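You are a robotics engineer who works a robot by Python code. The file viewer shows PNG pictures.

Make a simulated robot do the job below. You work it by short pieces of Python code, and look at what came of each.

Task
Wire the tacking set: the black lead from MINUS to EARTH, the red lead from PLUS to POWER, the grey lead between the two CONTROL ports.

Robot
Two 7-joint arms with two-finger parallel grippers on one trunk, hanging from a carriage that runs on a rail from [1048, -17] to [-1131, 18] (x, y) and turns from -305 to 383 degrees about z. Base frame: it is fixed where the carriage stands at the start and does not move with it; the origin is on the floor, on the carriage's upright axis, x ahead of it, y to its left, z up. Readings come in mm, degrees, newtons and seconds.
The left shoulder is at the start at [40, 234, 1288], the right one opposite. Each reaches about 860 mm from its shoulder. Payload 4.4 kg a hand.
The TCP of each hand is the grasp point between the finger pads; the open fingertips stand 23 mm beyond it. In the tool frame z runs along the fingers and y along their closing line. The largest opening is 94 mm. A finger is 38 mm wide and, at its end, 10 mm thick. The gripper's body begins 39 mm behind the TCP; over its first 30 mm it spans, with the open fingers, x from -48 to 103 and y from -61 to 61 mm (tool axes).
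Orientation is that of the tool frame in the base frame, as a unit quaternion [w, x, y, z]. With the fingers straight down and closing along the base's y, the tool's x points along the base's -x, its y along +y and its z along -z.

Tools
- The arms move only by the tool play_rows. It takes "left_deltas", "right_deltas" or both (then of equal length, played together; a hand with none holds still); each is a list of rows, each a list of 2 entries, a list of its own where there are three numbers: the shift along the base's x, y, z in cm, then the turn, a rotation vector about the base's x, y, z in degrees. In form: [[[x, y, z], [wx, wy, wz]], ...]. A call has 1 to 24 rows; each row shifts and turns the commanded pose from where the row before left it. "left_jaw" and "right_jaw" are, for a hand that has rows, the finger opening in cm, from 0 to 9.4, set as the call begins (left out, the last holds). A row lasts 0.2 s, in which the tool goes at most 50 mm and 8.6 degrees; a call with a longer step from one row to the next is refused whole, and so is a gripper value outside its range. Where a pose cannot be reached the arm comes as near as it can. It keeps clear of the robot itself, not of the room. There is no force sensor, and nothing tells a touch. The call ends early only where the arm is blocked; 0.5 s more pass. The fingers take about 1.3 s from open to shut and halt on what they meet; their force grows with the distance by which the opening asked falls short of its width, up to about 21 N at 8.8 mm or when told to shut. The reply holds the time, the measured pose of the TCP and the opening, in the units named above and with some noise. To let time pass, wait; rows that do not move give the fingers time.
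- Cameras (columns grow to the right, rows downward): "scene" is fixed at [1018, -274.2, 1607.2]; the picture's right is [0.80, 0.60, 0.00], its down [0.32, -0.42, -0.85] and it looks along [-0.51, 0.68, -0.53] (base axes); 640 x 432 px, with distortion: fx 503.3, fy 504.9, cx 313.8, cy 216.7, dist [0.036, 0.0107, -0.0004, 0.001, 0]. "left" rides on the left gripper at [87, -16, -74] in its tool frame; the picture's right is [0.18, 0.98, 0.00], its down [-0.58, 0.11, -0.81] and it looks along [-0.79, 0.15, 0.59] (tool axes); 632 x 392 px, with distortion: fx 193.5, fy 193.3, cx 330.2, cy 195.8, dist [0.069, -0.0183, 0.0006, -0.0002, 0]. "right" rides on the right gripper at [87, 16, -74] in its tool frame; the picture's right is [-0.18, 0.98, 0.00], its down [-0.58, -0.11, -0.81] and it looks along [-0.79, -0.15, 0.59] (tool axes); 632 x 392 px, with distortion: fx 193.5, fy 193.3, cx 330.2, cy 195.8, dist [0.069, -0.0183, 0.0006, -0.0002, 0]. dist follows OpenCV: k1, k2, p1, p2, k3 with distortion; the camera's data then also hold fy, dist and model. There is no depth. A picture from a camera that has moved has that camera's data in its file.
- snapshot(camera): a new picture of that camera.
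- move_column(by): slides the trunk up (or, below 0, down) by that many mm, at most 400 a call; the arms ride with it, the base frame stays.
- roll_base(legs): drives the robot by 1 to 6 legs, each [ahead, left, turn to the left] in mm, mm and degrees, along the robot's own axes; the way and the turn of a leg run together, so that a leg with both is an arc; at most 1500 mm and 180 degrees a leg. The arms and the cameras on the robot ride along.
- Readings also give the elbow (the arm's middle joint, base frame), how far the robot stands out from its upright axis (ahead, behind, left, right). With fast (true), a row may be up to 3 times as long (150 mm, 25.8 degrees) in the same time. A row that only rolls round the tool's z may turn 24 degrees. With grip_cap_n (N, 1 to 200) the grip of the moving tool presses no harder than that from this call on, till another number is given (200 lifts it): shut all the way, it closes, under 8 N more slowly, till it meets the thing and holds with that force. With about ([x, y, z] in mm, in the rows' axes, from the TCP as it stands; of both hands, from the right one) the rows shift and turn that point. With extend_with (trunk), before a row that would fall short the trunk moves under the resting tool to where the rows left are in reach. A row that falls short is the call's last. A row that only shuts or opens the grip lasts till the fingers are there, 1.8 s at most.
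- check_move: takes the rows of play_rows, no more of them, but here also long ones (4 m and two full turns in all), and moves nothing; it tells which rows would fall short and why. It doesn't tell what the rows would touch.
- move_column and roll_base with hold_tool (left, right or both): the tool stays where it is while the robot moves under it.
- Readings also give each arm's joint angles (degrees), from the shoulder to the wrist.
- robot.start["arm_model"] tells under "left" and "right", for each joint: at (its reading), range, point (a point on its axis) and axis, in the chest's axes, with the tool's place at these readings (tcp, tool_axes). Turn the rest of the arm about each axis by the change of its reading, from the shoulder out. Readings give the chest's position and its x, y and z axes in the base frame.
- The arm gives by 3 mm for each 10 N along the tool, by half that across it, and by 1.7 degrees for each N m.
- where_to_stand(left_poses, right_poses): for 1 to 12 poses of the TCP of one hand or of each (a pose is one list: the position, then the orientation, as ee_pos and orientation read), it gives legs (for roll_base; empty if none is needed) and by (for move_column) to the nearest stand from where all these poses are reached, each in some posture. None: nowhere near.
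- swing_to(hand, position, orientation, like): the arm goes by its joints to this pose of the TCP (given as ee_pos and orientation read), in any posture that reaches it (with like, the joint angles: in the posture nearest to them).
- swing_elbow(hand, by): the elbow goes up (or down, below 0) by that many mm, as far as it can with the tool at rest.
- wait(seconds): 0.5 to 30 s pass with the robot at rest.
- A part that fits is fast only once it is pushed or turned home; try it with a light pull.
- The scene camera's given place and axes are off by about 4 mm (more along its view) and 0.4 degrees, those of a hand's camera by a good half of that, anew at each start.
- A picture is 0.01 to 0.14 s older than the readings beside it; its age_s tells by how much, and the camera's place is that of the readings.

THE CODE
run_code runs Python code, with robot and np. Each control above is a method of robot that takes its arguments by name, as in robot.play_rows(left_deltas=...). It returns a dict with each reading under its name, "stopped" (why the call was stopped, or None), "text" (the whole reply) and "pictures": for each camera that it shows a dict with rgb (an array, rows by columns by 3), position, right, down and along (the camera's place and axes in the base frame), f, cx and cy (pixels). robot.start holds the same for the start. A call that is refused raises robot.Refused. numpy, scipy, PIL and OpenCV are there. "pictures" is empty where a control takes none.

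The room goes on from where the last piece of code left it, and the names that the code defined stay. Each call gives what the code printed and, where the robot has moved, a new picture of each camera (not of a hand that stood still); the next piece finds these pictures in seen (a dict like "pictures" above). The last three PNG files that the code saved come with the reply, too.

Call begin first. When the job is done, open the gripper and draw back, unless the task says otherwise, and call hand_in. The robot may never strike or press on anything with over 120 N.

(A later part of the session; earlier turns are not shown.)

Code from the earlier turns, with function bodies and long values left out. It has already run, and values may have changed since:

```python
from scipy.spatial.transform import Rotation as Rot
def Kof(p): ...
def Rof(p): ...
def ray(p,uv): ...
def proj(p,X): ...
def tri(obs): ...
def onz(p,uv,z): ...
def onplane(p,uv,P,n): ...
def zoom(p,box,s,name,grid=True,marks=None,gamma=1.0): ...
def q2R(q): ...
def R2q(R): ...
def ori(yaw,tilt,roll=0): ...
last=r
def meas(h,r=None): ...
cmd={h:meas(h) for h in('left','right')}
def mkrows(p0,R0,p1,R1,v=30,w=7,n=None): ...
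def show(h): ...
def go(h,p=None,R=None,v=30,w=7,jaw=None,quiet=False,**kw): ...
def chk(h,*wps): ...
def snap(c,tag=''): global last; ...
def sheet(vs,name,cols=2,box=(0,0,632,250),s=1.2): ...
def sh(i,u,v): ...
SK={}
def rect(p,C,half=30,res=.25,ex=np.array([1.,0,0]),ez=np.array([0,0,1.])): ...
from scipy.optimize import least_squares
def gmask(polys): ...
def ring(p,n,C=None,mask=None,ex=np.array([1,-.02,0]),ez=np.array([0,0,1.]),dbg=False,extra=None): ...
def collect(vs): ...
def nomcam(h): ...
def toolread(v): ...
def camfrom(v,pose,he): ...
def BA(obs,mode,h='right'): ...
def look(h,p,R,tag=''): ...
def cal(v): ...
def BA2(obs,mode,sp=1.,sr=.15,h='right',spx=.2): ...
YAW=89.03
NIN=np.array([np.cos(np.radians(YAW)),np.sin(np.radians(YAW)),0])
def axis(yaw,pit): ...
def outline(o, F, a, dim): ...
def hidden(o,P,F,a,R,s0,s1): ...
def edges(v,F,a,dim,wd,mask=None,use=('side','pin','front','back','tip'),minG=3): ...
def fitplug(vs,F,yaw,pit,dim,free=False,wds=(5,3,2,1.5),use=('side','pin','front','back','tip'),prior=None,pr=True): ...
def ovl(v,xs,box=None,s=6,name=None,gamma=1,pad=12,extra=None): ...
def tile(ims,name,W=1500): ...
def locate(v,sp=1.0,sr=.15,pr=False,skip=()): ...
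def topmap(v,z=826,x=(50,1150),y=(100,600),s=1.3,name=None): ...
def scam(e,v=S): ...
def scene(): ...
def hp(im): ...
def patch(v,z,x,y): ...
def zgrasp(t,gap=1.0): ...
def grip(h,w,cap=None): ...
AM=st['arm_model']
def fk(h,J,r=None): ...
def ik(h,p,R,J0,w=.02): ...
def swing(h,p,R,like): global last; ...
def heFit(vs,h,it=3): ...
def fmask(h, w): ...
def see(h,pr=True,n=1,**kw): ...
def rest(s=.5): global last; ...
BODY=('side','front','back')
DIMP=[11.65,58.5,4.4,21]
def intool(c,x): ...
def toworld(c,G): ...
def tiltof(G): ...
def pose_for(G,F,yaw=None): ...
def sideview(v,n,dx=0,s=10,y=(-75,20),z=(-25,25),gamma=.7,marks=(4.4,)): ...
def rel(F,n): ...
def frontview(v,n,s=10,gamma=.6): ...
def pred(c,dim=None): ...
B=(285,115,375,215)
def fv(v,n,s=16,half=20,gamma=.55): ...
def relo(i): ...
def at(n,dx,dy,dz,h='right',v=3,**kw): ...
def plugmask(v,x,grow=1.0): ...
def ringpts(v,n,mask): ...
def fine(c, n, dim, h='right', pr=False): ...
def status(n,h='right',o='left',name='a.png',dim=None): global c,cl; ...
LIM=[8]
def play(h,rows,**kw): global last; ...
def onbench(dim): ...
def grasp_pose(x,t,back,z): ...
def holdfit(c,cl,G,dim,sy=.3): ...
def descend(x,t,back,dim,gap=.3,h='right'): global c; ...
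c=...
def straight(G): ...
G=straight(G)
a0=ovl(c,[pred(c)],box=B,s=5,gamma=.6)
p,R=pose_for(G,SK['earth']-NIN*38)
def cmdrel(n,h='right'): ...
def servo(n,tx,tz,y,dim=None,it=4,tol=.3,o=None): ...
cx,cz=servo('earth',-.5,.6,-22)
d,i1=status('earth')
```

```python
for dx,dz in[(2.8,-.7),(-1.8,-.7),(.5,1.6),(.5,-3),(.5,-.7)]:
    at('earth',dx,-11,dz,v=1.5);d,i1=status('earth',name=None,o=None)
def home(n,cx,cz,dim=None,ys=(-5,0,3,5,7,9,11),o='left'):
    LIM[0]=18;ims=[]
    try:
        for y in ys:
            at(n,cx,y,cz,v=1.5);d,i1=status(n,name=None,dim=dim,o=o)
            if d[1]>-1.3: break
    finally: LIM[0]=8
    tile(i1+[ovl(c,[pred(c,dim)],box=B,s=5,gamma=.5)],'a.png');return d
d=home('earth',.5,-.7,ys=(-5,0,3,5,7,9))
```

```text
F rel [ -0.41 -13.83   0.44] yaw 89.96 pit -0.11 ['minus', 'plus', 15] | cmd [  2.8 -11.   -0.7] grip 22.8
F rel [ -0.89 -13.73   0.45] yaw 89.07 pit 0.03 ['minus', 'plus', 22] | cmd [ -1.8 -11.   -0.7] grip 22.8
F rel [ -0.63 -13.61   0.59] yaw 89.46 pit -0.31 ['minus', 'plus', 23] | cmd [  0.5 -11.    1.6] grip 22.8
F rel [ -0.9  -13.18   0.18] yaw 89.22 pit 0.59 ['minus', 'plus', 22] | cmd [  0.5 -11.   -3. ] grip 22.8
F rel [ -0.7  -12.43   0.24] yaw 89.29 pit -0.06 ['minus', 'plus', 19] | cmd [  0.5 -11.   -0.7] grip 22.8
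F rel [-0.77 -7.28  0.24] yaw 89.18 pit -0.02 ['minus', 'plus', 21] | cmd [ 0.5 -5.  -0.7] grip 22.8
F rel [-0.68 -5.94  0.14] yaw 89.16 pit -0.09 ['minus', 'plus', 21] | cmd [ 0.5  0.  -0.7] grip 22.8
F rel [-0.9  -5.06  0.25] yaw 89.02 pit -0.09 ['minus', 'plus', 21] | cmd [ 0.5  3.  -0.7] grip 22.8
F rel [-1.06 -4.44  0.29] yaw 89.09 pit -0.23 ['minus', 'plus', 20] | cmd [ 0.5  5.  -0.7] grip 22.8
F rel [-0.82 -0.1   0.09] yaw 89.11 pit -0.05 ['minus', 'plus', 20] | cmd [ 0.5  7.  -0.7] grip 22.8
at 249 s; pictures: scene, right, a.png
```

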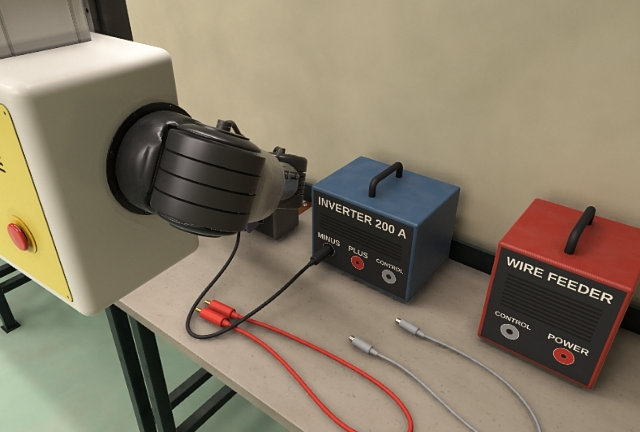

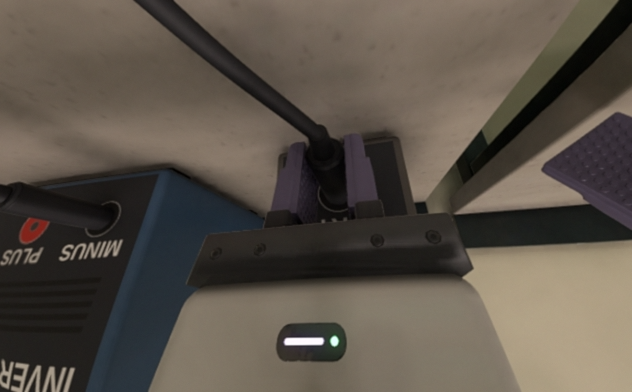

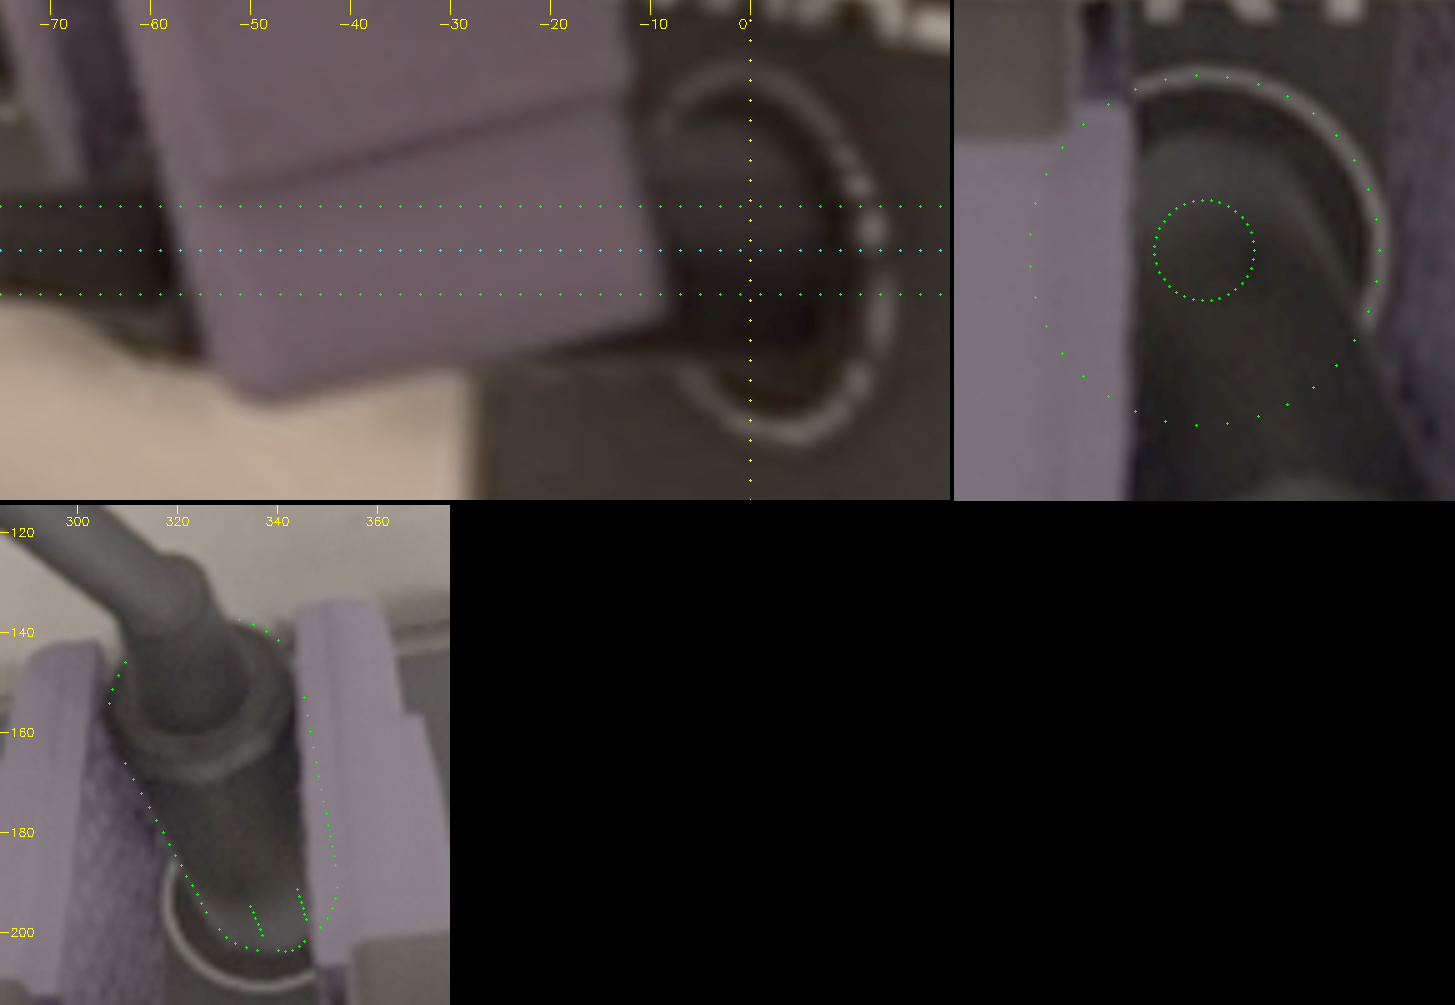

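```python
def finish(n,cx,cz,dim=None,pull=-4,jaw=40):
    LIM[0]=18
    try:
        for y in(1,pull,.5):
            at(n,cx,y,cz,v=2);d,i1=status(n,name=None,dim=dim,o=None)
    finally: LIM[0]=8
    if d[1]<-1.2: print('NOT HELD');return False
    grip('right',jaw);go('right',cmd['right'][0]+[0,-14,45],v=10);return True
if finish('earth',.5,-.7):
    rest();cl=see('left',n=2);c=see('right',n=2)
    a=[sideview(cl,'earth',s=7),ovl(c,[np.r_[SK['earth'],YAW,0,DIMP]],s=4,pad=25,gamma=.6)]
    go('left',[40,420,1020],ori(25,15))
    go('right',[240,430,1010],ori(YAW,5),v=20,jaw=60)
    go('right',[400,230,1080],ori(YAW,-12))
    rest();c=see('right');tile(a+[topmap(c,x=(100,900))],'a.png')
```

```text
F rel [-0.8  -0.22  0.13] yaw 89.37 pit 0.07 ['minus', 'plus', 19] | cmd [ 0.5  1.  -0.7] grip 22.8
F rel [-0.55 -0.48  0.25] yaw 89.77 pit 0.11 ['minus', 'plus', 19] | cmd [ 0.5 -4.  -0.7] grip 22.8
F rel [-0.59 -0.31  0.17] yaw 89.42 pit -0.04 ['minus', 'plus', 20] | cmd [ 0.5  0.5 -0.7] grip 22.8
grip 39.5
right p [207.2 486.6 940.2] err [-1.71 -2.01  1.17] rot [ 0.04 -0.07  0.23] grip 39.5 J [63.9, -14.9, -98.3, 56.9, -125.4, 73.3, -97.9] elb [504.6, 352.0, 1187.4] stop None
146 tool [ 79.16 459.25 905.54] corr [-0.14  0.61  0.14  0.01  0.02  0.08] ['minus', 'earth'] cost 0.6
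147 tool [208.24 488.32 939.96] corr [ 0.79  0.25  0.22  0.01  0.07 -0.07] ['minus', 'plus', 'ctl', 'earth'] cost 0.7
left p [  38.7  420.1 1020.4] err [-1.3  0.1  0.4] rot [-0.04  0.04  0.04] grip 94.0 J [35.2, 68.6, -52.7, 112.1, 75.4, -69.7, -29.4] elb [-171.9, 127.7, 1229.6] stop None
right p [ 238.8  429.  1012.3] err [-1.2 -1.   2.3] rot [0.51 0.02 0.32] grip 59.6 J [68.3, -5.8, -93.5, 80.5, -116.7, 85.4, -89.7] elb [562.1, 379.2, 1209.8] stop None
right p [ 397.5  228.  1084.1] err [-2.5 -2.   4.1] rot [ 0.55 -0.03 -0.09] grip 59.6 J [63.3, 15.4, -88.7, 132.2, -103.0, 97.3, -62.0] elb [699.2, 371.3, 1184.6] stop None
148 tool [ 398.18  228.71 1082.91] corr [-0.54  0.48 -0.25  0.01  0.09  0.17] ['fctl', 'pow'] cost 1.1
at 262 s; pictures: scene, right, left, a.png
```

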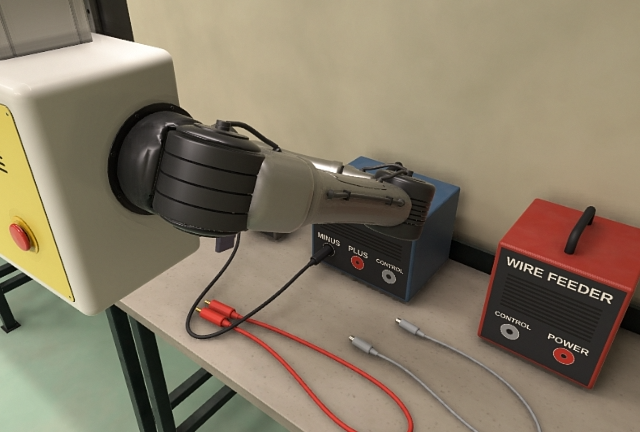

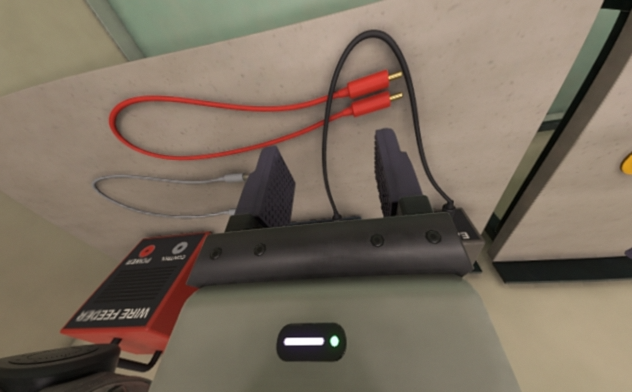

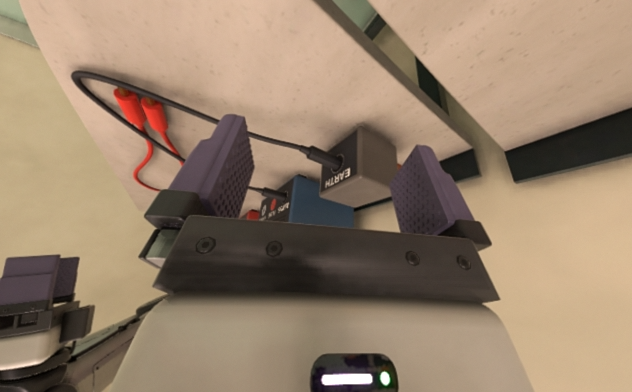

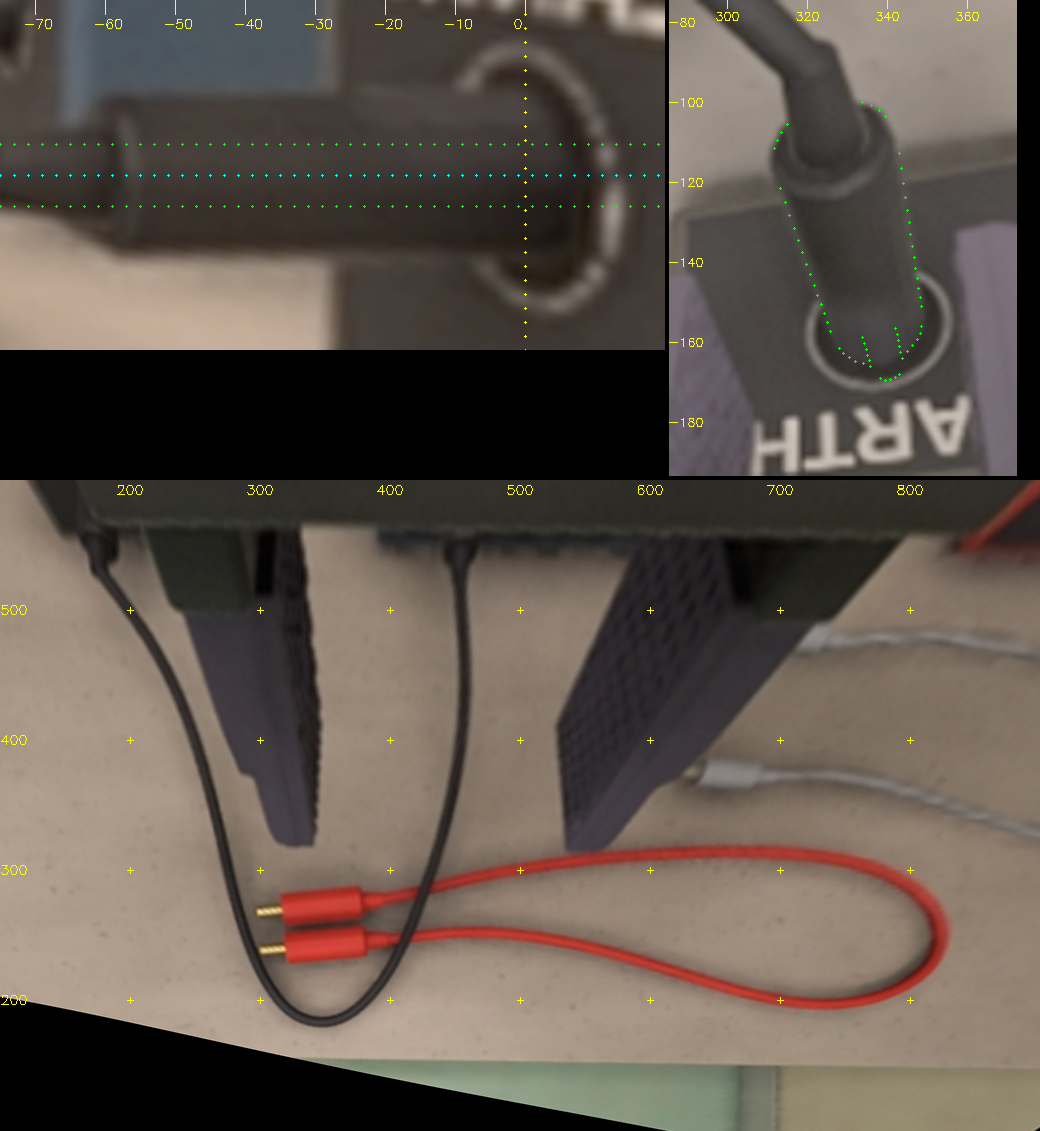

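```python
sc=scene()
ims=[]
for z in(825,835,845):
    ims.append(topmap(c,z=z,x=(250,480),y=(140,380),s=2.1)//2+topmap(sc,z=z,x=(250,480),y=(140,380),s=2.1)//2)
tile(ims,'a.png')
chk('right',([820,250,950],ori(80,0)),([820,250,845],ori(80,0)),([1000,255,860],ori(80,0)))
chk('left',([200,260,1000],ori(10,5)),([345,185,950],ori(0,0)),([345,185,843],ori(0,0)),([345,195,910],ori(0,0)))
```

```text
right hand would fall short: row 3 (row 3: joint 4 at its end (1 is at the shoulder); short by 37.0 mm and 1.0 degrees; another posture of the arm reaches the last pose; with extend_with the robot looks for a place from which the rows are in reach)
left hand would fall short: row 11, 12 (row 11: the arm would meet the other arm; short by 12.0 mm and 1.0 degrees; the last pose is in reach with the trunk moved by 50.0 mm; with extend_with the robot looks for a place from which the rows are in reach)
at 262 s; pictures: scene, a.png
```

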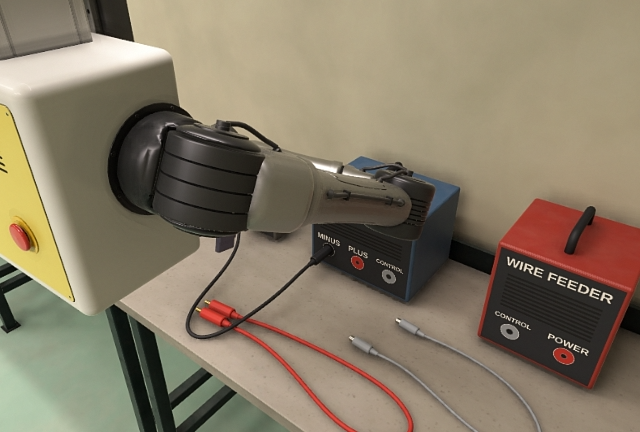

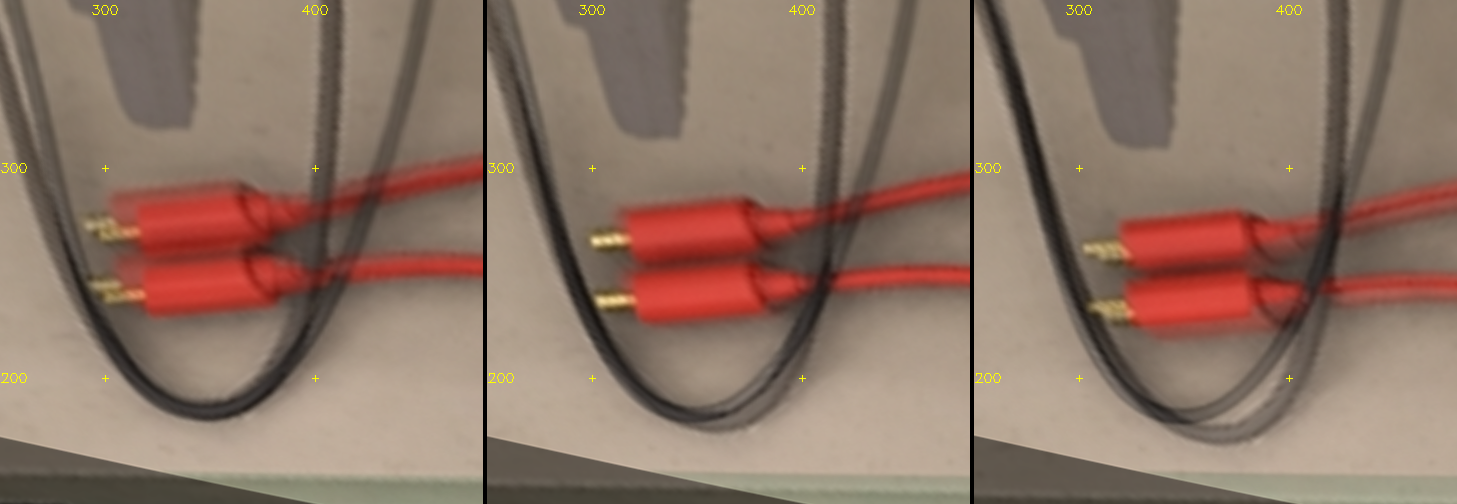

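```python
go('right',[470,370,1020],ori(YAW,0),jaw=28)
go('right',[720,360,980],ori(82,0))
go('right',[822,252,910],ori(85,0))
chk('left',([200,260,1000],ori(10,5)),([348,185,920],ori(0,0)),([348,185,843],ori(0,0)),([348,195,910],ori(0,0)))
rest();c=see('right');topmap(c,z=824.5,x=(700,950),y=(150,350),s=3,name='a.png');
```

```text
right p [ 468.2  370.1 1023.3] err [-1.8  0.1  3.3] rot [0.16 0.16 0.16] grip 27.6 J [65.5, 30.4, -91.6, 120.2, -115.4, 88.5, -87.5] elb [796.2, 351.5, 1207.4] stop None
right p [720.1 357.  982.1] err [ 0.1 -3.   2.1] rot [ 0.16 -0.01  0.13] grip 27.6 J [59.6, 68.8, -93.0, 124.0, -117.9, 70.9, -110.6] elb [973.7, 188.5, 1261.3] stop None
right p [821.8 249.7 911.9] err [-0.2 -2.3  1.9] rot [0.09 0.24 0.06] grip 27.6 J [46.4, 83.8, -100.1, 123.1, -130.2, 50.7, -119.1] elb [1009.0, 95.6, 1294.0] stop None
every row is in reach
150 tool [821.88 251.51 911.4 ] corr [-0.11 -0.18 -0.33 -0.04  0.    0.02] ['plus', 'ctl'] cost 0.2
at 268 s; pictures: scene, right, a.png
```

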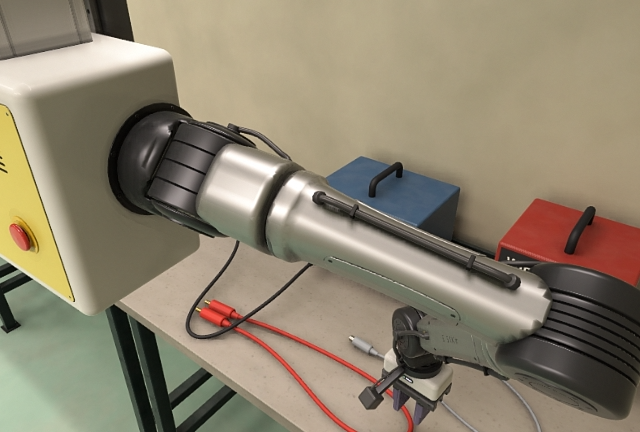

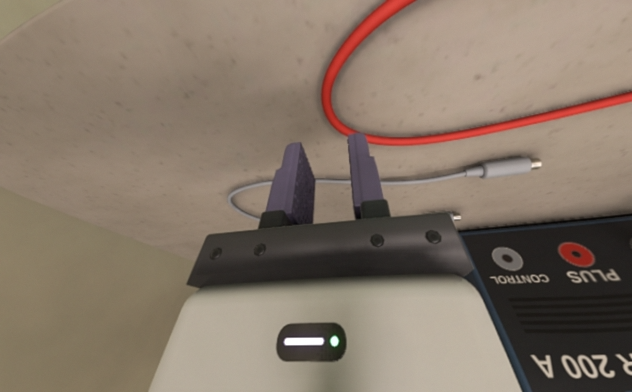

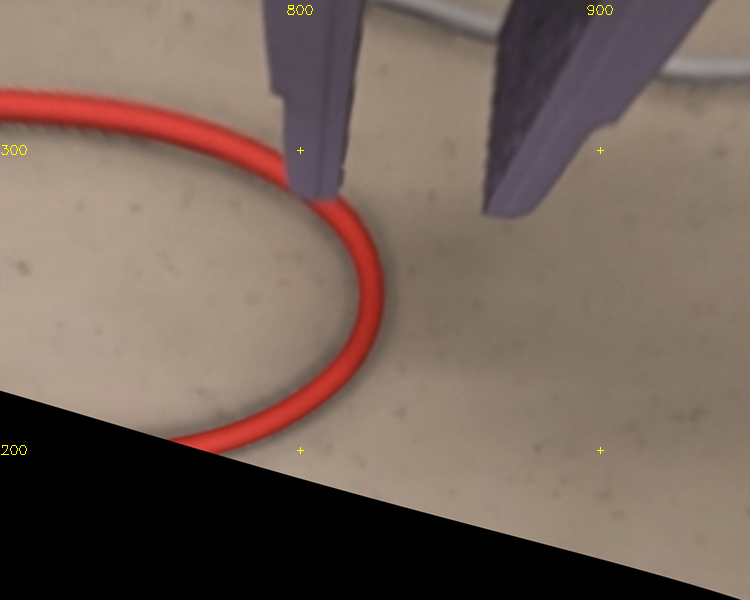

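```python
go('right',[821.5,253,870],ori(89,0),v=10)
go('right',[821.5,253,843],v=6)
grip('right',0,15)
go('left',[200,280,1000],ori(10,5),jaw=28)
go('left',[348,186,905],ori(0,0),v=20)
rest();cl=see('left');topmap(cl,z=826,x=(250,480),y=(130,330),s=3,name='a.png');
```

```text
right p [820.3 252.5 870.4] err [-1.2 -0.5  0.4] rot [0.33 0.16 0.19] grip 27.6 J [43.5, 78.8, -101.3, 116.9, -133.2, 47.0, -121.2] elb [999.4, 111.4, 1271.8] stop None
right p [820.5 251.8 844.1] err [-1.  -1.2  1.1] rot [0.33 0.16 0.19] grip 27.6 J [44.3, 75.6, -105.2, 112.6, -135.0, 43.9, -119.3] elb [990.8, 130.7, 1253.6] stop None
grip 10.2
left p [198.9 280.9 999.8] err [-1.1  0.9 -0.2] rot [0.01 0.05 0.11] grip 28.1 J [32.8, 54.4, -66.6, 138.2, 51.1, -90.2, -6.1] elb [-122.2, 163.3, 1152.6] stop None
left p [347.1 183.9 904.4] err [-0.9 -2.1 -0.6] rot [0.23 0.23 0.11] grip 28.1 J [24.5, 27.2, -86.0, 127.6, 26.6, -101.0, 0.2] elb [24.1, 171.2, 1033.9] stop None
151 tool [347.75 185.45 905.78] corr [-0.02  0.57 -0.21 -0.02 -0.02  0.09] ['minus', 'plus'] cost 1.1
at 279 s; pictures: scene, right, left, a.png
```

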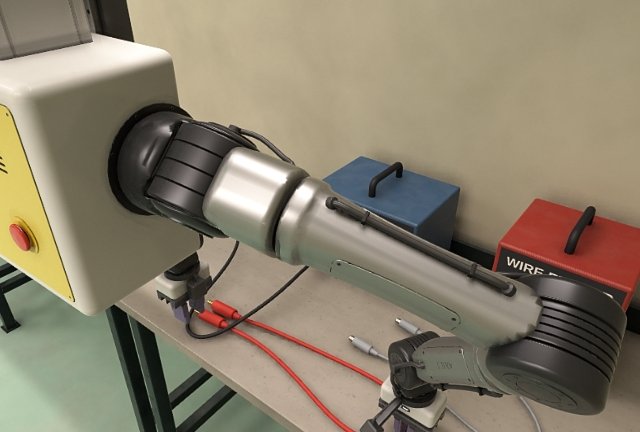

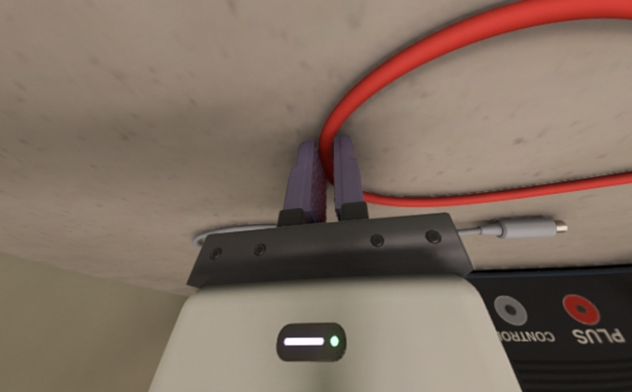

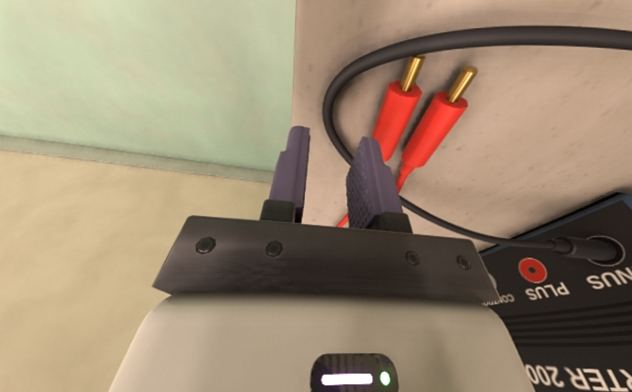

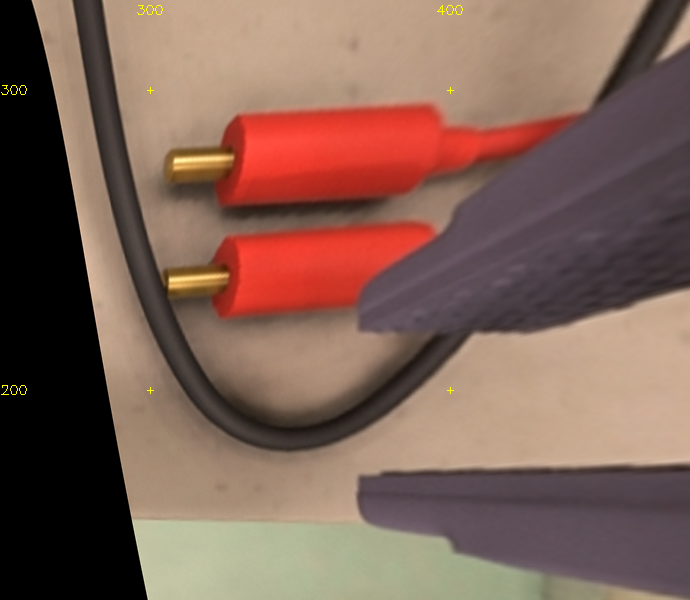

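```python
go('left',[347,187.5,865],v=10)
go('left',[347,187.5,842.8],v=6)
grip('left',0,12)
go('left',[347,192,895],v=8)
rest();cl=see('left')
```

```text
left p [346.9 186.9 865.5] err [-0.1 -0.6  0.5] rot [0.23 0.11 0.11] grip 28.1 J [23.1, 27.7, -87.2, 121.6, 24.3, -94.6, -1.9] elb [20.3, 164.0, 1032.2] stop None
left p [347.3 186.6 843.9] err [ 0.3 -0.9  1.1] rot [0.23 0.11 0.11] grip 28.2 J [22.3, 27.5, -87.8, 117.9, 23.1, -91.1, -2.9] elb [21.1, 157.4, 1027.4] stop None
grip 10.3
left p [348.3 191.3 896.3] err [ 1.3 -0.7  1.3] rot [-0.    0.    0.11] grip 9.4 J [24.2, 27.4, -85.4, 125.9, 26.6, -99.4, -1.0] elb [22.3, 170.9, 1033.7] stop None
152 tool [348.07 190.85 896.37] corr [ 0.21  0.29 -0.26 -0.03 -0.01  0.03] ['minus', 'plus'] cost 0.6
at 287 s; pictures: scene, left
```

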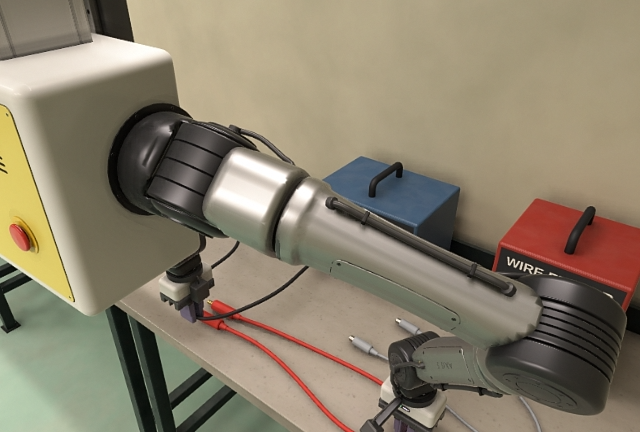

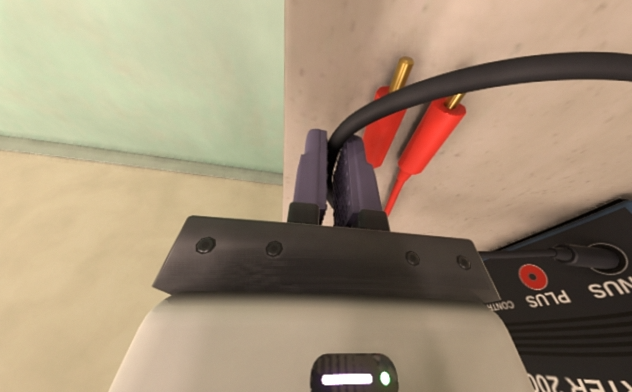

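```python
go('right',[825,254,850],v=5)
go('right',[910,262,850],ori(89,0),v=12)
sc=scene();a=topmap(sc,x=(250,1050),y=(120,480),s=1.2)
go('right',[990,262,850],ori(87,0),v=12)
sc=scene();tile([a,topmap(sc,x=(250,1050),y=(120,480),s=1.2)],'a.png')
cl=see('left')
```

```text
right p [822.9 253.3 850.5] err [-2.1 -0.7  0.5] rot [0.33 0.32 0.19] grip 10.4 J [44.9, 76.6, -104.9, 113.3, -133.9, 44.2, -120.6] elb [995.6, 124.2, 1261.8] stop None
right p [907.6 261.  852. ] err [-2.4 -1.   2. ] rot [ 0.32 -0.    0.35] grip 10.1 J [45.8, 81.7, -104.7, 103.7, -120.4, 36.5, -139.4] elb [1005.3, 102.4, 1281.9] stop None
right p [989.3 260.7 853.2] err [-0.7 -1.3  3.2] rot [0.08 0.08 0.25] grip 10.1 J [45.2, 84.1, -103.9, 92.3, -101.4, 31.9, -160.8] elb [1007.0, 91.1, 1295.2] stop None
155 tool [348.17 190.74 896.36] corr [ 0.19  0.28 -0.28 -0.04 -0.01  0.03] ['minus', 'plus'] cost 0.5
at 291 s; pictures: scene, right, a.png
```

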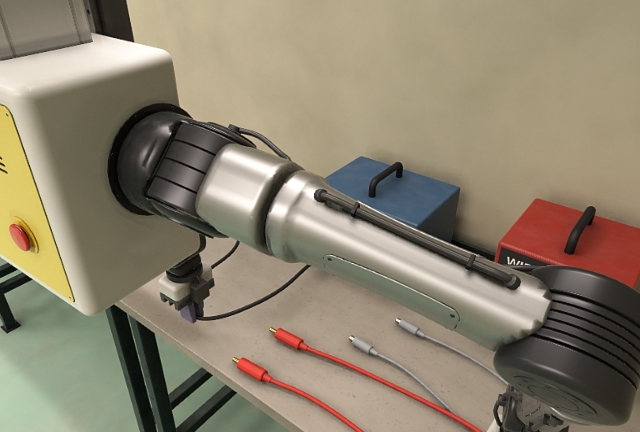

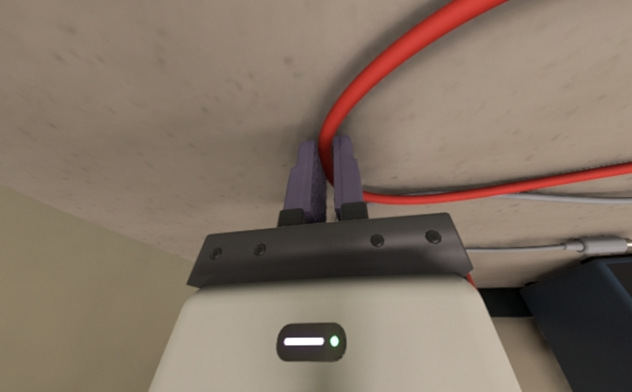

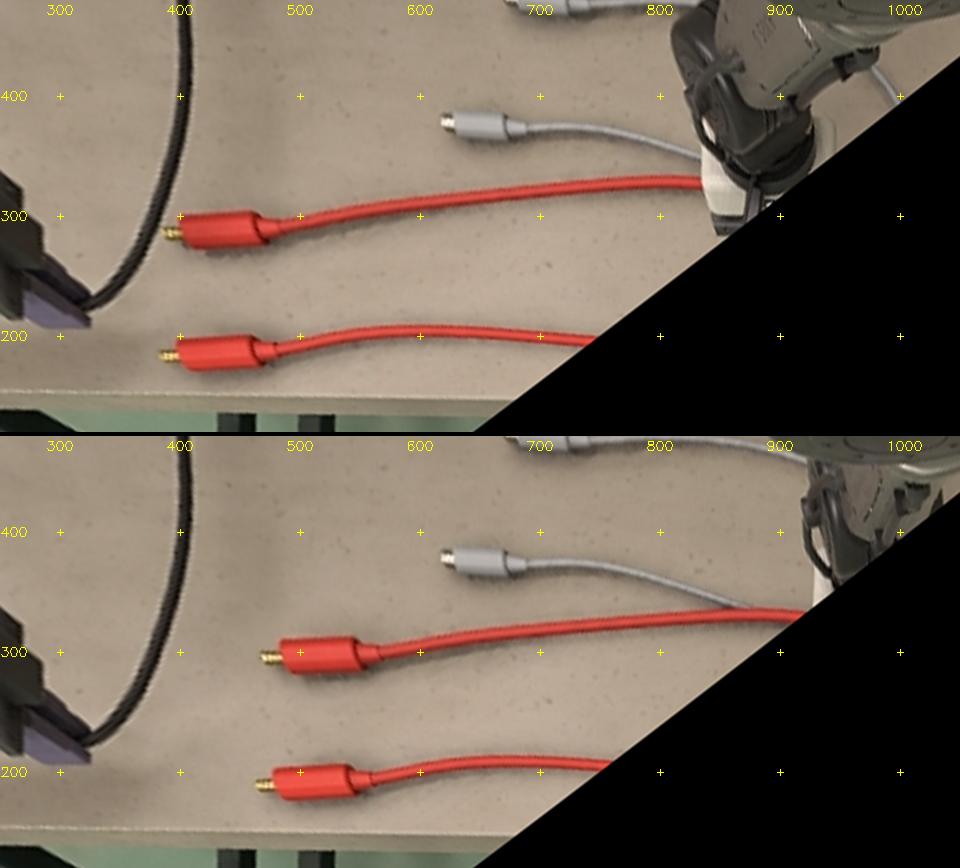

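```python
go('left',[340,188,845],v=8)
grip('left',34)
go('left',[340,195,930],v=15)
go('left',[380,260,1010],ori(50,0))
rest();cl=see('left');topmap(cl,z=830,x=(250,1050),y=(120,520),s=1.3,name='a.png')
def fake(bx,dz=0):
    r=dict(last);r['chest position']=[bx,-10,last['chest position'][2]+dz];return r
def ik2(h,p,R,J0,r,w=.02):
    lo,hi=np.array(AM[h]['range']).T
    def res(J):
        a,B_,_=fk(h,J,r);return np.r_[a-p,np.degrees(Rot.from_matrix(B_@R.T).as_rotvec())*5,(J-J0)*w]
    f=least_squares(res,np.clip(J0,lo+3,hi-3),bounds=(lo+2,hi-2));return f.x.round(),round(np.abs(f.fun[:6]).max(),1),fk(h,f.x,r)[2][3].round()
for bx in(405,620,700):
    r=fake(bx);print(bx)
    print(' L r1',*ik2('left',np.array([525,190,847.]),ori(183,14),np.array([25,27,-86,120,25,-95,150.]),r))
    print(' L plus',*ik2('left',np.array([528,497,895.]),ori(89,14),np.array([25,27,-60,110,15,-90,50.]),r))
    print(' R r2',*ik2('right',np.array([535,296,847.]),ori(183,14),np.array([67,10,-122,95,-122,44,-165.]),r))
    print(' R pow',*ik2('right',np.array([988,489,895.]),ori(89,14),np.array([62,60,-111,100,-140,45,-110.]),r))
```

```text
left p [339.8 188.1 844.8] err [-0.2  0.1 -0.2] rot [0.11 0.   0.11] grip 9.6 J [22.1, 28.5, -87.2, 118.7, 23.3, -91.1, -3.3] elb [16.4, 152.3, 1032.3] stop None
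grip 33.8
left p [338.8 193.2 930.2] err [-1.2 -1.8  0.2] rot [0.11 0.   0.  ] grip 33.8 J [26.2, 28.3, -83.9, 131.4, 29.9, -103.9, 0.4] elb [18.1, 180.5, 1041.1] stop None
left p [ 380.2  259.2 1011.8] err [ 0.2 -0.8  1.8] rot [ 0.   0.  -0.2] grip 33.8 J [43.0, 20.0, -81.1, 129.6, 49.0, -109.1, 57.4] elb [64.8, 278.6, 1087.1] stop None
156 tool [ 379.99  258.47 1012.08] corr [ 0.38  0.5   0.66  0.1   0.02 -0.08] ['earth'] cost 0.9
405
 L r1 [  13.   -7.  -78.   88.    9. -112.  170.] 0.0 [246. 116. 991.]
 L plus [ 38. -12. -60.  61.  15. -83.  55.] 0.0 [ 266.  262. 1072.]
 R r2 [  68.   35. -130.  114. -139.   41. -169.] 0.0 [ 827.  330. 1210.]
 R pow [  66.   67. -108.   70.  -90.   35. -170.] 6.1 [ 967.  198. 1266.]
620
 L r1 [  14.   26.  -77.  117.   17. -108.  170.] 0.0 [ 247.  111. 1008.]
 L plus [ 32.  17. -54.  89.  25. -86.  48.] 0.0 [ 293.  230. 1046.]
 R r2 [  65.    4. -123.   96. -128.   49. -161.] 0.0 [ 847.  367. 1170.]
 R pow [  68.   58. -109.   94. -122.   45. -124.] 0.0 [1149.  247. 1252.]
700
 L r1 [  15.   39.  -78.  122.   20. -101.  170.] 0.0 [ 251.  108. 1049.]
 L plus [ 30.  27. -51.  93.  30. -83.  44.] 0.0 [ 313.  211. 1058.]
 R r2 [  63.   -7. -121.   84. -122.   50. -164.] 0.0 [ 854.  354. 1165.]
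 R pow [  67.   50. -108.   97. -127.   51. -113.] 0.0 [1197.  279. 1236.]
at 300 s; pictures: scene, left, a.png
```

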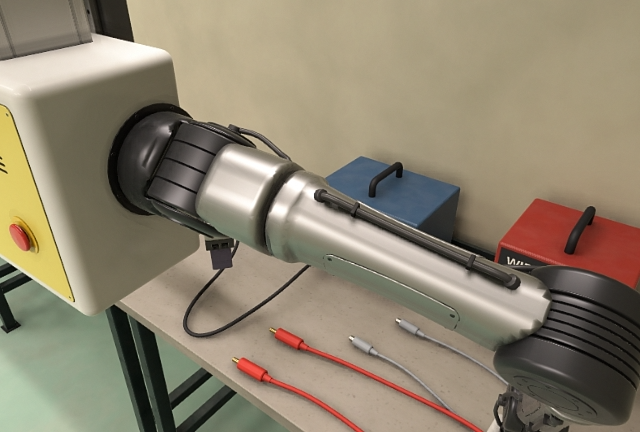

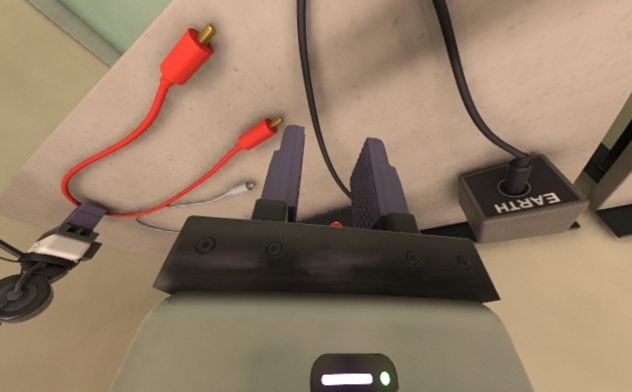

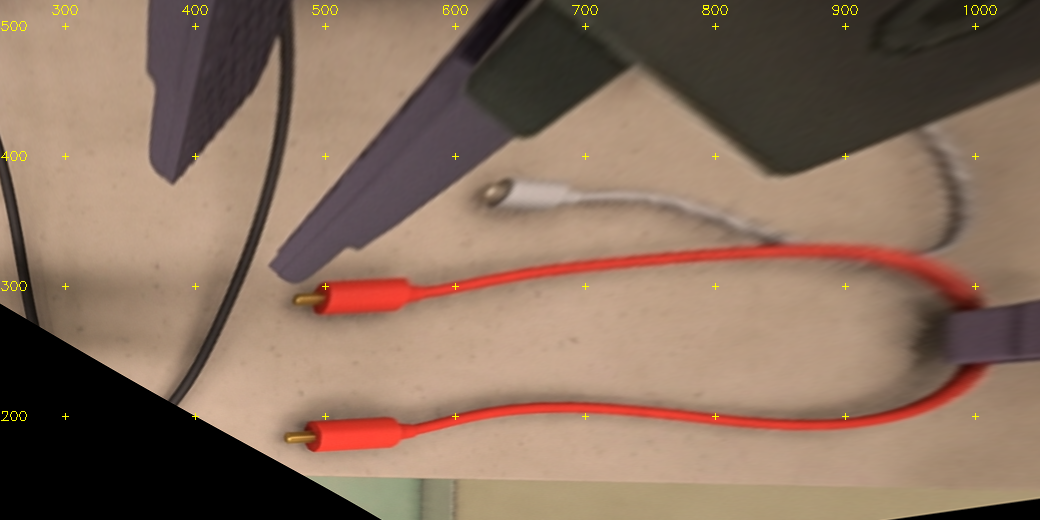

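```python
def fake(bx,hd,dz=0):
    r=dict(last);r['chest position']=[bx,-10,last['chest position'][2]+dz];a=np.radians(hd);r['chest axes']=[[np.cos(a),np.sin(a),0],[-np.sin(a),np.cos(a),0],[0,0,1]];return r
for bx,hd in((640,110),(720,110),(720,120)):
    r=fake(bx,hd);print(bx,hd)
    print(' L r1',*ik2('left',np.array([525,190,847.]),ori(183,14),np.array([30,35,-80,120,35,-95,150.]),r))
    print(' L plus',*ik2('left',np.array([528,497,895.]),ori(89,14),np.array([40,27,-60,90,30,-80,40.]),r))
    print(' L g1',*ik2('left',np.array([670,372,847.]),ori(178,10),np.array([40,27,-70,100,30,-90,140.]),r))
    print(' R r2',*ik2('right',np.array([535,296,847.]),ori(183,14),np.array([67,10,-122,95,-122,44,-150.]),r))
    print(' R pow',*ik2('right',np.array([988,489,895.]),ori(89,14),np.array([62,60,-111,100,-140,45,-100.]),r))
    print(' R g2',*ik2('right',np.array([715,476,847.]),ori(180,10),np.array([67,20,-122,95,-122,44,-150.]),r))
```

```text
640 110
 L r1 [  25.   19.  -88.  111.   22. -106.  161.] 0.0 [ 264.   63. 1019.]
 L plus [ 41.   2. -66.  73.  29. -80.  40.] 0.0 [ 333.  195. 1074.]
 L g1 [ 35. -12. -81.  68.  26. -95. 145.] 0.0 [ 437.  180. 1054.]
 R r2 [  65.   17. -123.  105. -138.   50. -142.] 0.0 [ 813.  441. 1176.]
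 R pow [  63.   79. -113.  106. -133.   39. -107.] 0.0 [1160.  308. 1291.]
 R g2 [  82.   34. -143.   97. -115.   25. -170.] 0.0 [ 922.  470. 1280.]
720 110
 L r1 [  27.   31.  -86.  115.   24. -100.  157.] 0.0 [ 279.   37. 1047.]
 L plus [ 42.  10. -64.  76.  33. -78.  34.] 0.0 [ 360.  178. 1078.]
 L g1 [ 36.  -1. -79.  78.  29. -95. 143.] 0.0 [ 444.  169. 1047.]
 R r2 [  66.    5. -122.   93. -129.   49. -145.] 0.0 [ 820.  426. 1178.]
 R pow [  63.   71. -111.  110. -138.   48.  -96.] 0.0 [1208.  345. 1270.]
 R g2 [  80.   26. -137.   92. -109.   30. -170.] 0.0 [ 946.  473. 1263.]
720 120
 L r1 [  31.   24.  -89.  111.   24. -100.  150.] 0.0 [ 300.    3. 1042.]
 L plus [ 45.  -1. -67.  65.  33. -75.  28.] 0.0 [ 395.  161. 1089.]
 L g1 [ 36. -10. -83.  70.  28. -93. 136.] 0.0 [ 469.  143. 1055.]
 R r2 [  65.   15. -120.  100. -136.   51. -136.] 0.0 [ 802.  460. 1174.]
 R pow [  58.   83. -113.  114. -144.   43.  -87.] 0.0 [1192.  377. 1296.]
 R g2 [  74.   42. -129.   99. -121.   35. -164.] 0.0 [ 964.  499. 1247.]
at 300 s; pictures: none, as the robot has not moved
```

```python
print(meas('right')[0])
last=robot.roll_base(legs=[[-12,-285,0]],hold_tool='right');print(last['text'])
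if not last['stopped']:
    last=robot.roll_base(legs=[[0,0,15]],hold_tool='right');print(last['text'])
rest()
for h in('left','right'): cmd[h]=meas(h)
c=see('right',sp=4,sr=.5);cl=see('left',sp=4,sr=.5)
```

```text
[988.3 261.  852.8]
time: 306.0
left_ee_pos: [667.9, 254.5, 1010.8]
left_orientation: [0.0, -0.421, 0.907, -0.001]
left_grip_width: 33.8
left_joint angles: [42.9, 20.1, -81.2, 129.6, 48.8, -109.1, 57.3]
left_elbow: [356.5, 273.9, 1087.4]
right_ee_pos: [991.4, 260.4, 852.2]
right_orientation: [0.0, -0.69, 0.724, 0.001]
right_grip_width: 10.1
right_joint angles: [43.9, 63.2, -102.2, 119.6, -141.0, 59.0, -102.0]
right_elbow: [1240.4, 170.8, 1203.3]
trunk travel left (down, up): [-486.0, 284.0]
robot x, y, heading: [690.0, -13.2, 91.2]
stands out: [366.0, 94.0, 404.0, 629.0]
chest position: [693.3, -11.1, 1348.4]
chest axes: [[-0.0219, 0.9998, 0.0], [-0.9998, -0.0219, -0.0001], [-0.0001, 0.0, 1.0]]
time: 308.8
left_ee_pos: [599.7, 238.0, 1011.8]
left_orientation: [0.0, -0.536, 0.844, 0.0]
left_grip_width: 33.8
left_joint angles: [42.9, 20.1, -81.2, 129.6, 48.8, -109.1, 57.3]
left_elbow: [292.1, 171.4, 1083.6]
right_ee_pos: [991.4, 260.6, 852.3]
right_orientation: [0.0, -0.69, 0.723, 0.002]
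right_grip_width: 10.0
right_joint angles: [33.1, 75.1, -102.4, 124.7, -152.9, 51.2, -85.4]
right_elbow: [1226.5, 252.2, 1241.8]
trunk travel left (down, up): [-486.0, 284.0]
robot x, y, heading: [690.7, -9.5, 106.4]
stands out: [366.0, 94.0, 404.0, 661.0]
chest position: [693.2, -11.1, 1348.4]
chest axes: [[-0.2801, 0.96, 0.0], [-0.96, -0.2801, 0.0001], [0.0001, 0.0, 1.0]]
157 tool [992.19 260.32 852.31] corr [0. 0. 0. 0. 0. 0.] [] cost 0.0
158 tool [ 600.03  238.36 1012.3 ] corr [-0.13  0.41 -1.16 -0.08 -0.07 -0.1 ] ['minus', 'earth'] cost 0.1
at 309 s; pictures: scene, right, left
```

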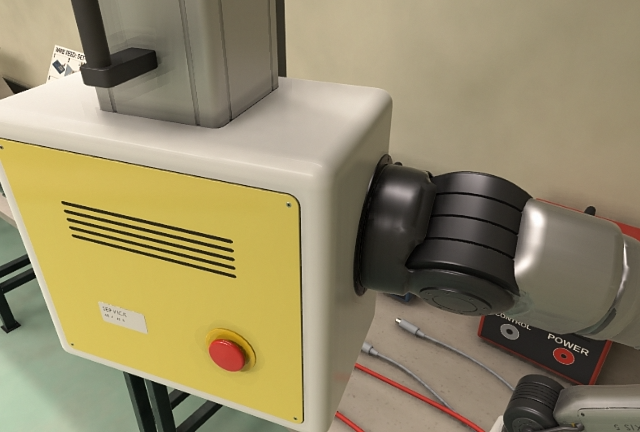

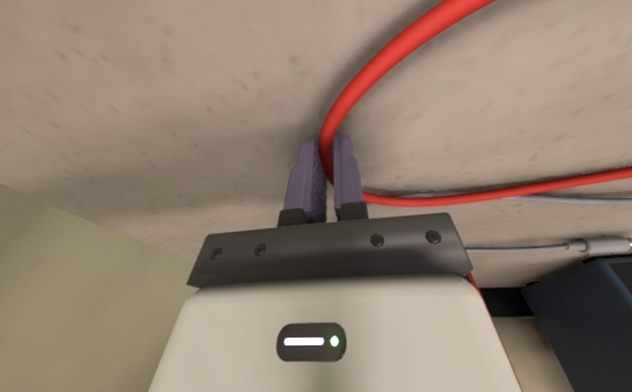

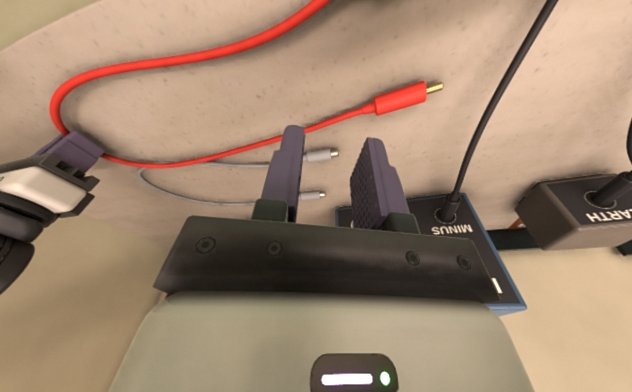

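```python
wps=[([570,220,950],ori(110,10)),([542,190,905],ori(184,14)),([534,188,847],ori(184,14))]
chk('left',*wps)
go('left',*wps[0],jaw=36);go('left',*wps[1]);rest();cl=see('left')
x=fitplug([cl],[489,184,832.3],184,0,DIMP,use=BODY,prior=onbench(DIMP),wds=(8,5,3,2,1.5))
ovl(cl,[x],s=5,pad=35,name='a.png');
```

```text
every row is in reach
left p [570.9 220.2 950.1] err [0.9 0.2 0.1] rot [ 0.23 -0.09  0.18] grip 35.6 J [34.0, 26.6, -86.0, 129.9, 26.5, -104.0, 96.5] elb [265.5, 110.8, 1059.0] stop None
left p [543.1 188.8 904.6] err [ 1.1 -1.2 -0.4] rot [0.05 0.02 0.15] grip 35.6 J [19.5, 25.5, -75.4, 123.4, 20.3, -115.1, 157.3] elb [292.9, 44.6, 1023.9] stop None
159 tool [542.16 191.17 905.25] corr [ 0.3   0.52  0.64  0.1   0.08 -0.11] ['earth'] cost 1.1
F [490.76 184.55 832.23] yaw,pit [183.01  -0.  ] dim [11.65 58.5   4.4  21.  ] n [46] med 0.09
at 314 s; pictures: scene, left, a.png
```

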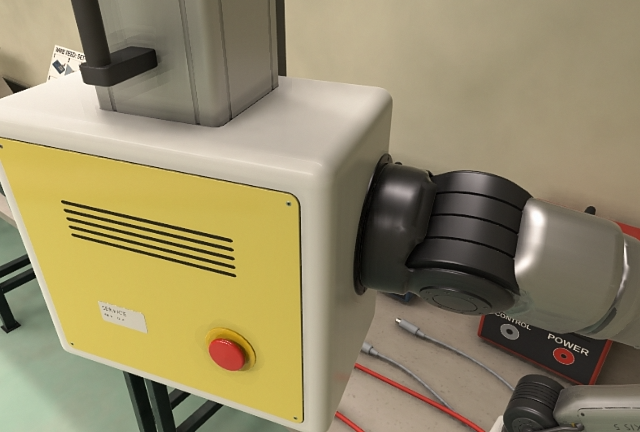

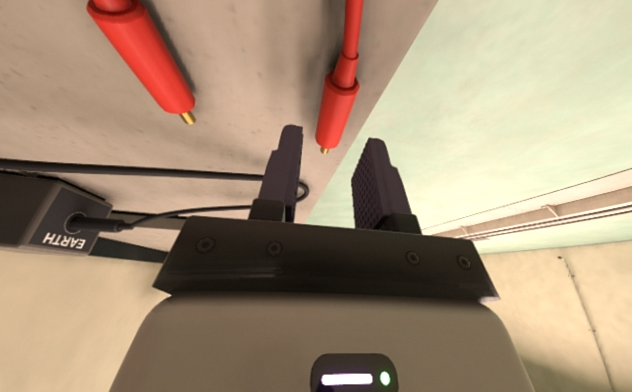

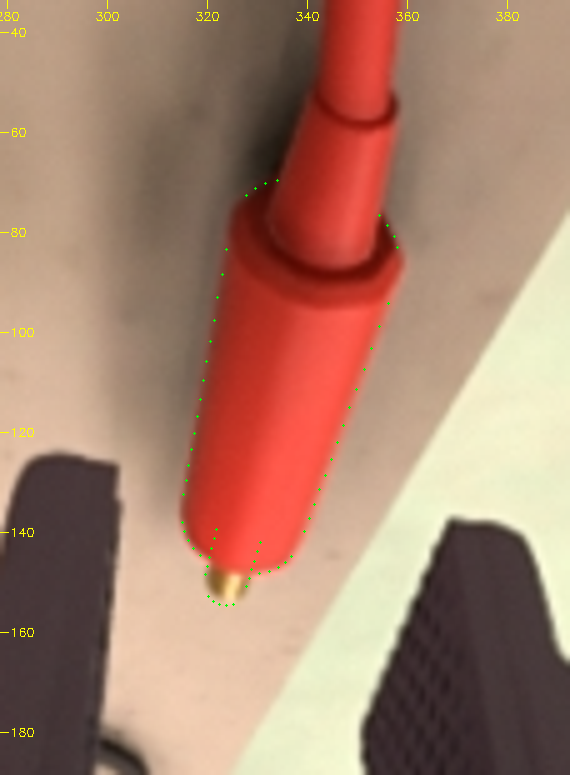

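```python
x,G=descend(x,14,45,DIMP,gap=1.0,h='left')
def below(g,t): t=np.radians(t);return g[0][2]*np.cos(t)+g[0][0]*np.sin(t)
def refit(h,x,dim):
    c_=see(h,pr=False,n=2);x=fitplug([c_],x[:3],x[3],0,dim,use=BODY,prior=lambda z:np.r_[(z[2]-(820.6+dim[0]))/3,z[4]/.3],wds=(3,2,1.5),pr=False);return c_,x,intool(c_,x)
for k in range(3):
    go('left',cmd['left'][0]+[0,0,-1],v=1,quiet=True);rest();c,x,G=refit('left',x,DIMP);print(cmd['left'][0][2],G[0],below(G,14),proj(c,x[:3]))
ovl(c,[x],s=5,pad=35,name='a.png',gamma=.8);
```

```text
left p [535.7 187.4 870.4] err [0.   0.48 0.09] rot [ 0.02 -0.09 -0.01] grip 35.6 J [18.8, 27.0, -77.4, 119.1, 18.5, -108.8, 155.8] elb [286.8, 35.0, 1021.1] stop None
F [490.87 184.03 833.03] yaw,pit [182.95   0.08] dim [11.65 58.5   4.4  21.  ] n [46] med 0.11
[-0.19 -1.4  -1.13]
left p [536.1 187.5 846.4] err [ 0.53  1.56 -0.91] rot [ 0.01 -0.09 -0.07] grip 35.6 J [17.7, 26.7, -77.9, 115.3, 17.0, -105.1, 155.0] elb [291.1, 29.4, 1018.9] stop None
F [488.52 184.29 832.68] yaw,pit [181.76   2.36] dim [11.65 58.5   4.4  21.  ] n [37] med 0.11
(array([-42.81,   1.28,  26.53]), array([-0.98, -0.02,  0.2 ])) axis below TCP 15.547676422957352 at touch 14.063317720741543
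846.3133177207416 [-41.95   1.33  26.14] 15.217888545866591 [[321.84 191.97]]
845.3133177207416 [-45.13   1.61  27.83] 16.08839124811547 [[321.64 192.67]]
844.3133177207416 [-42.78   1.34  26.52] 15.384871454130208 [[321.71 192.21]]
at 321 s; pictures: scene, left, a.png
```

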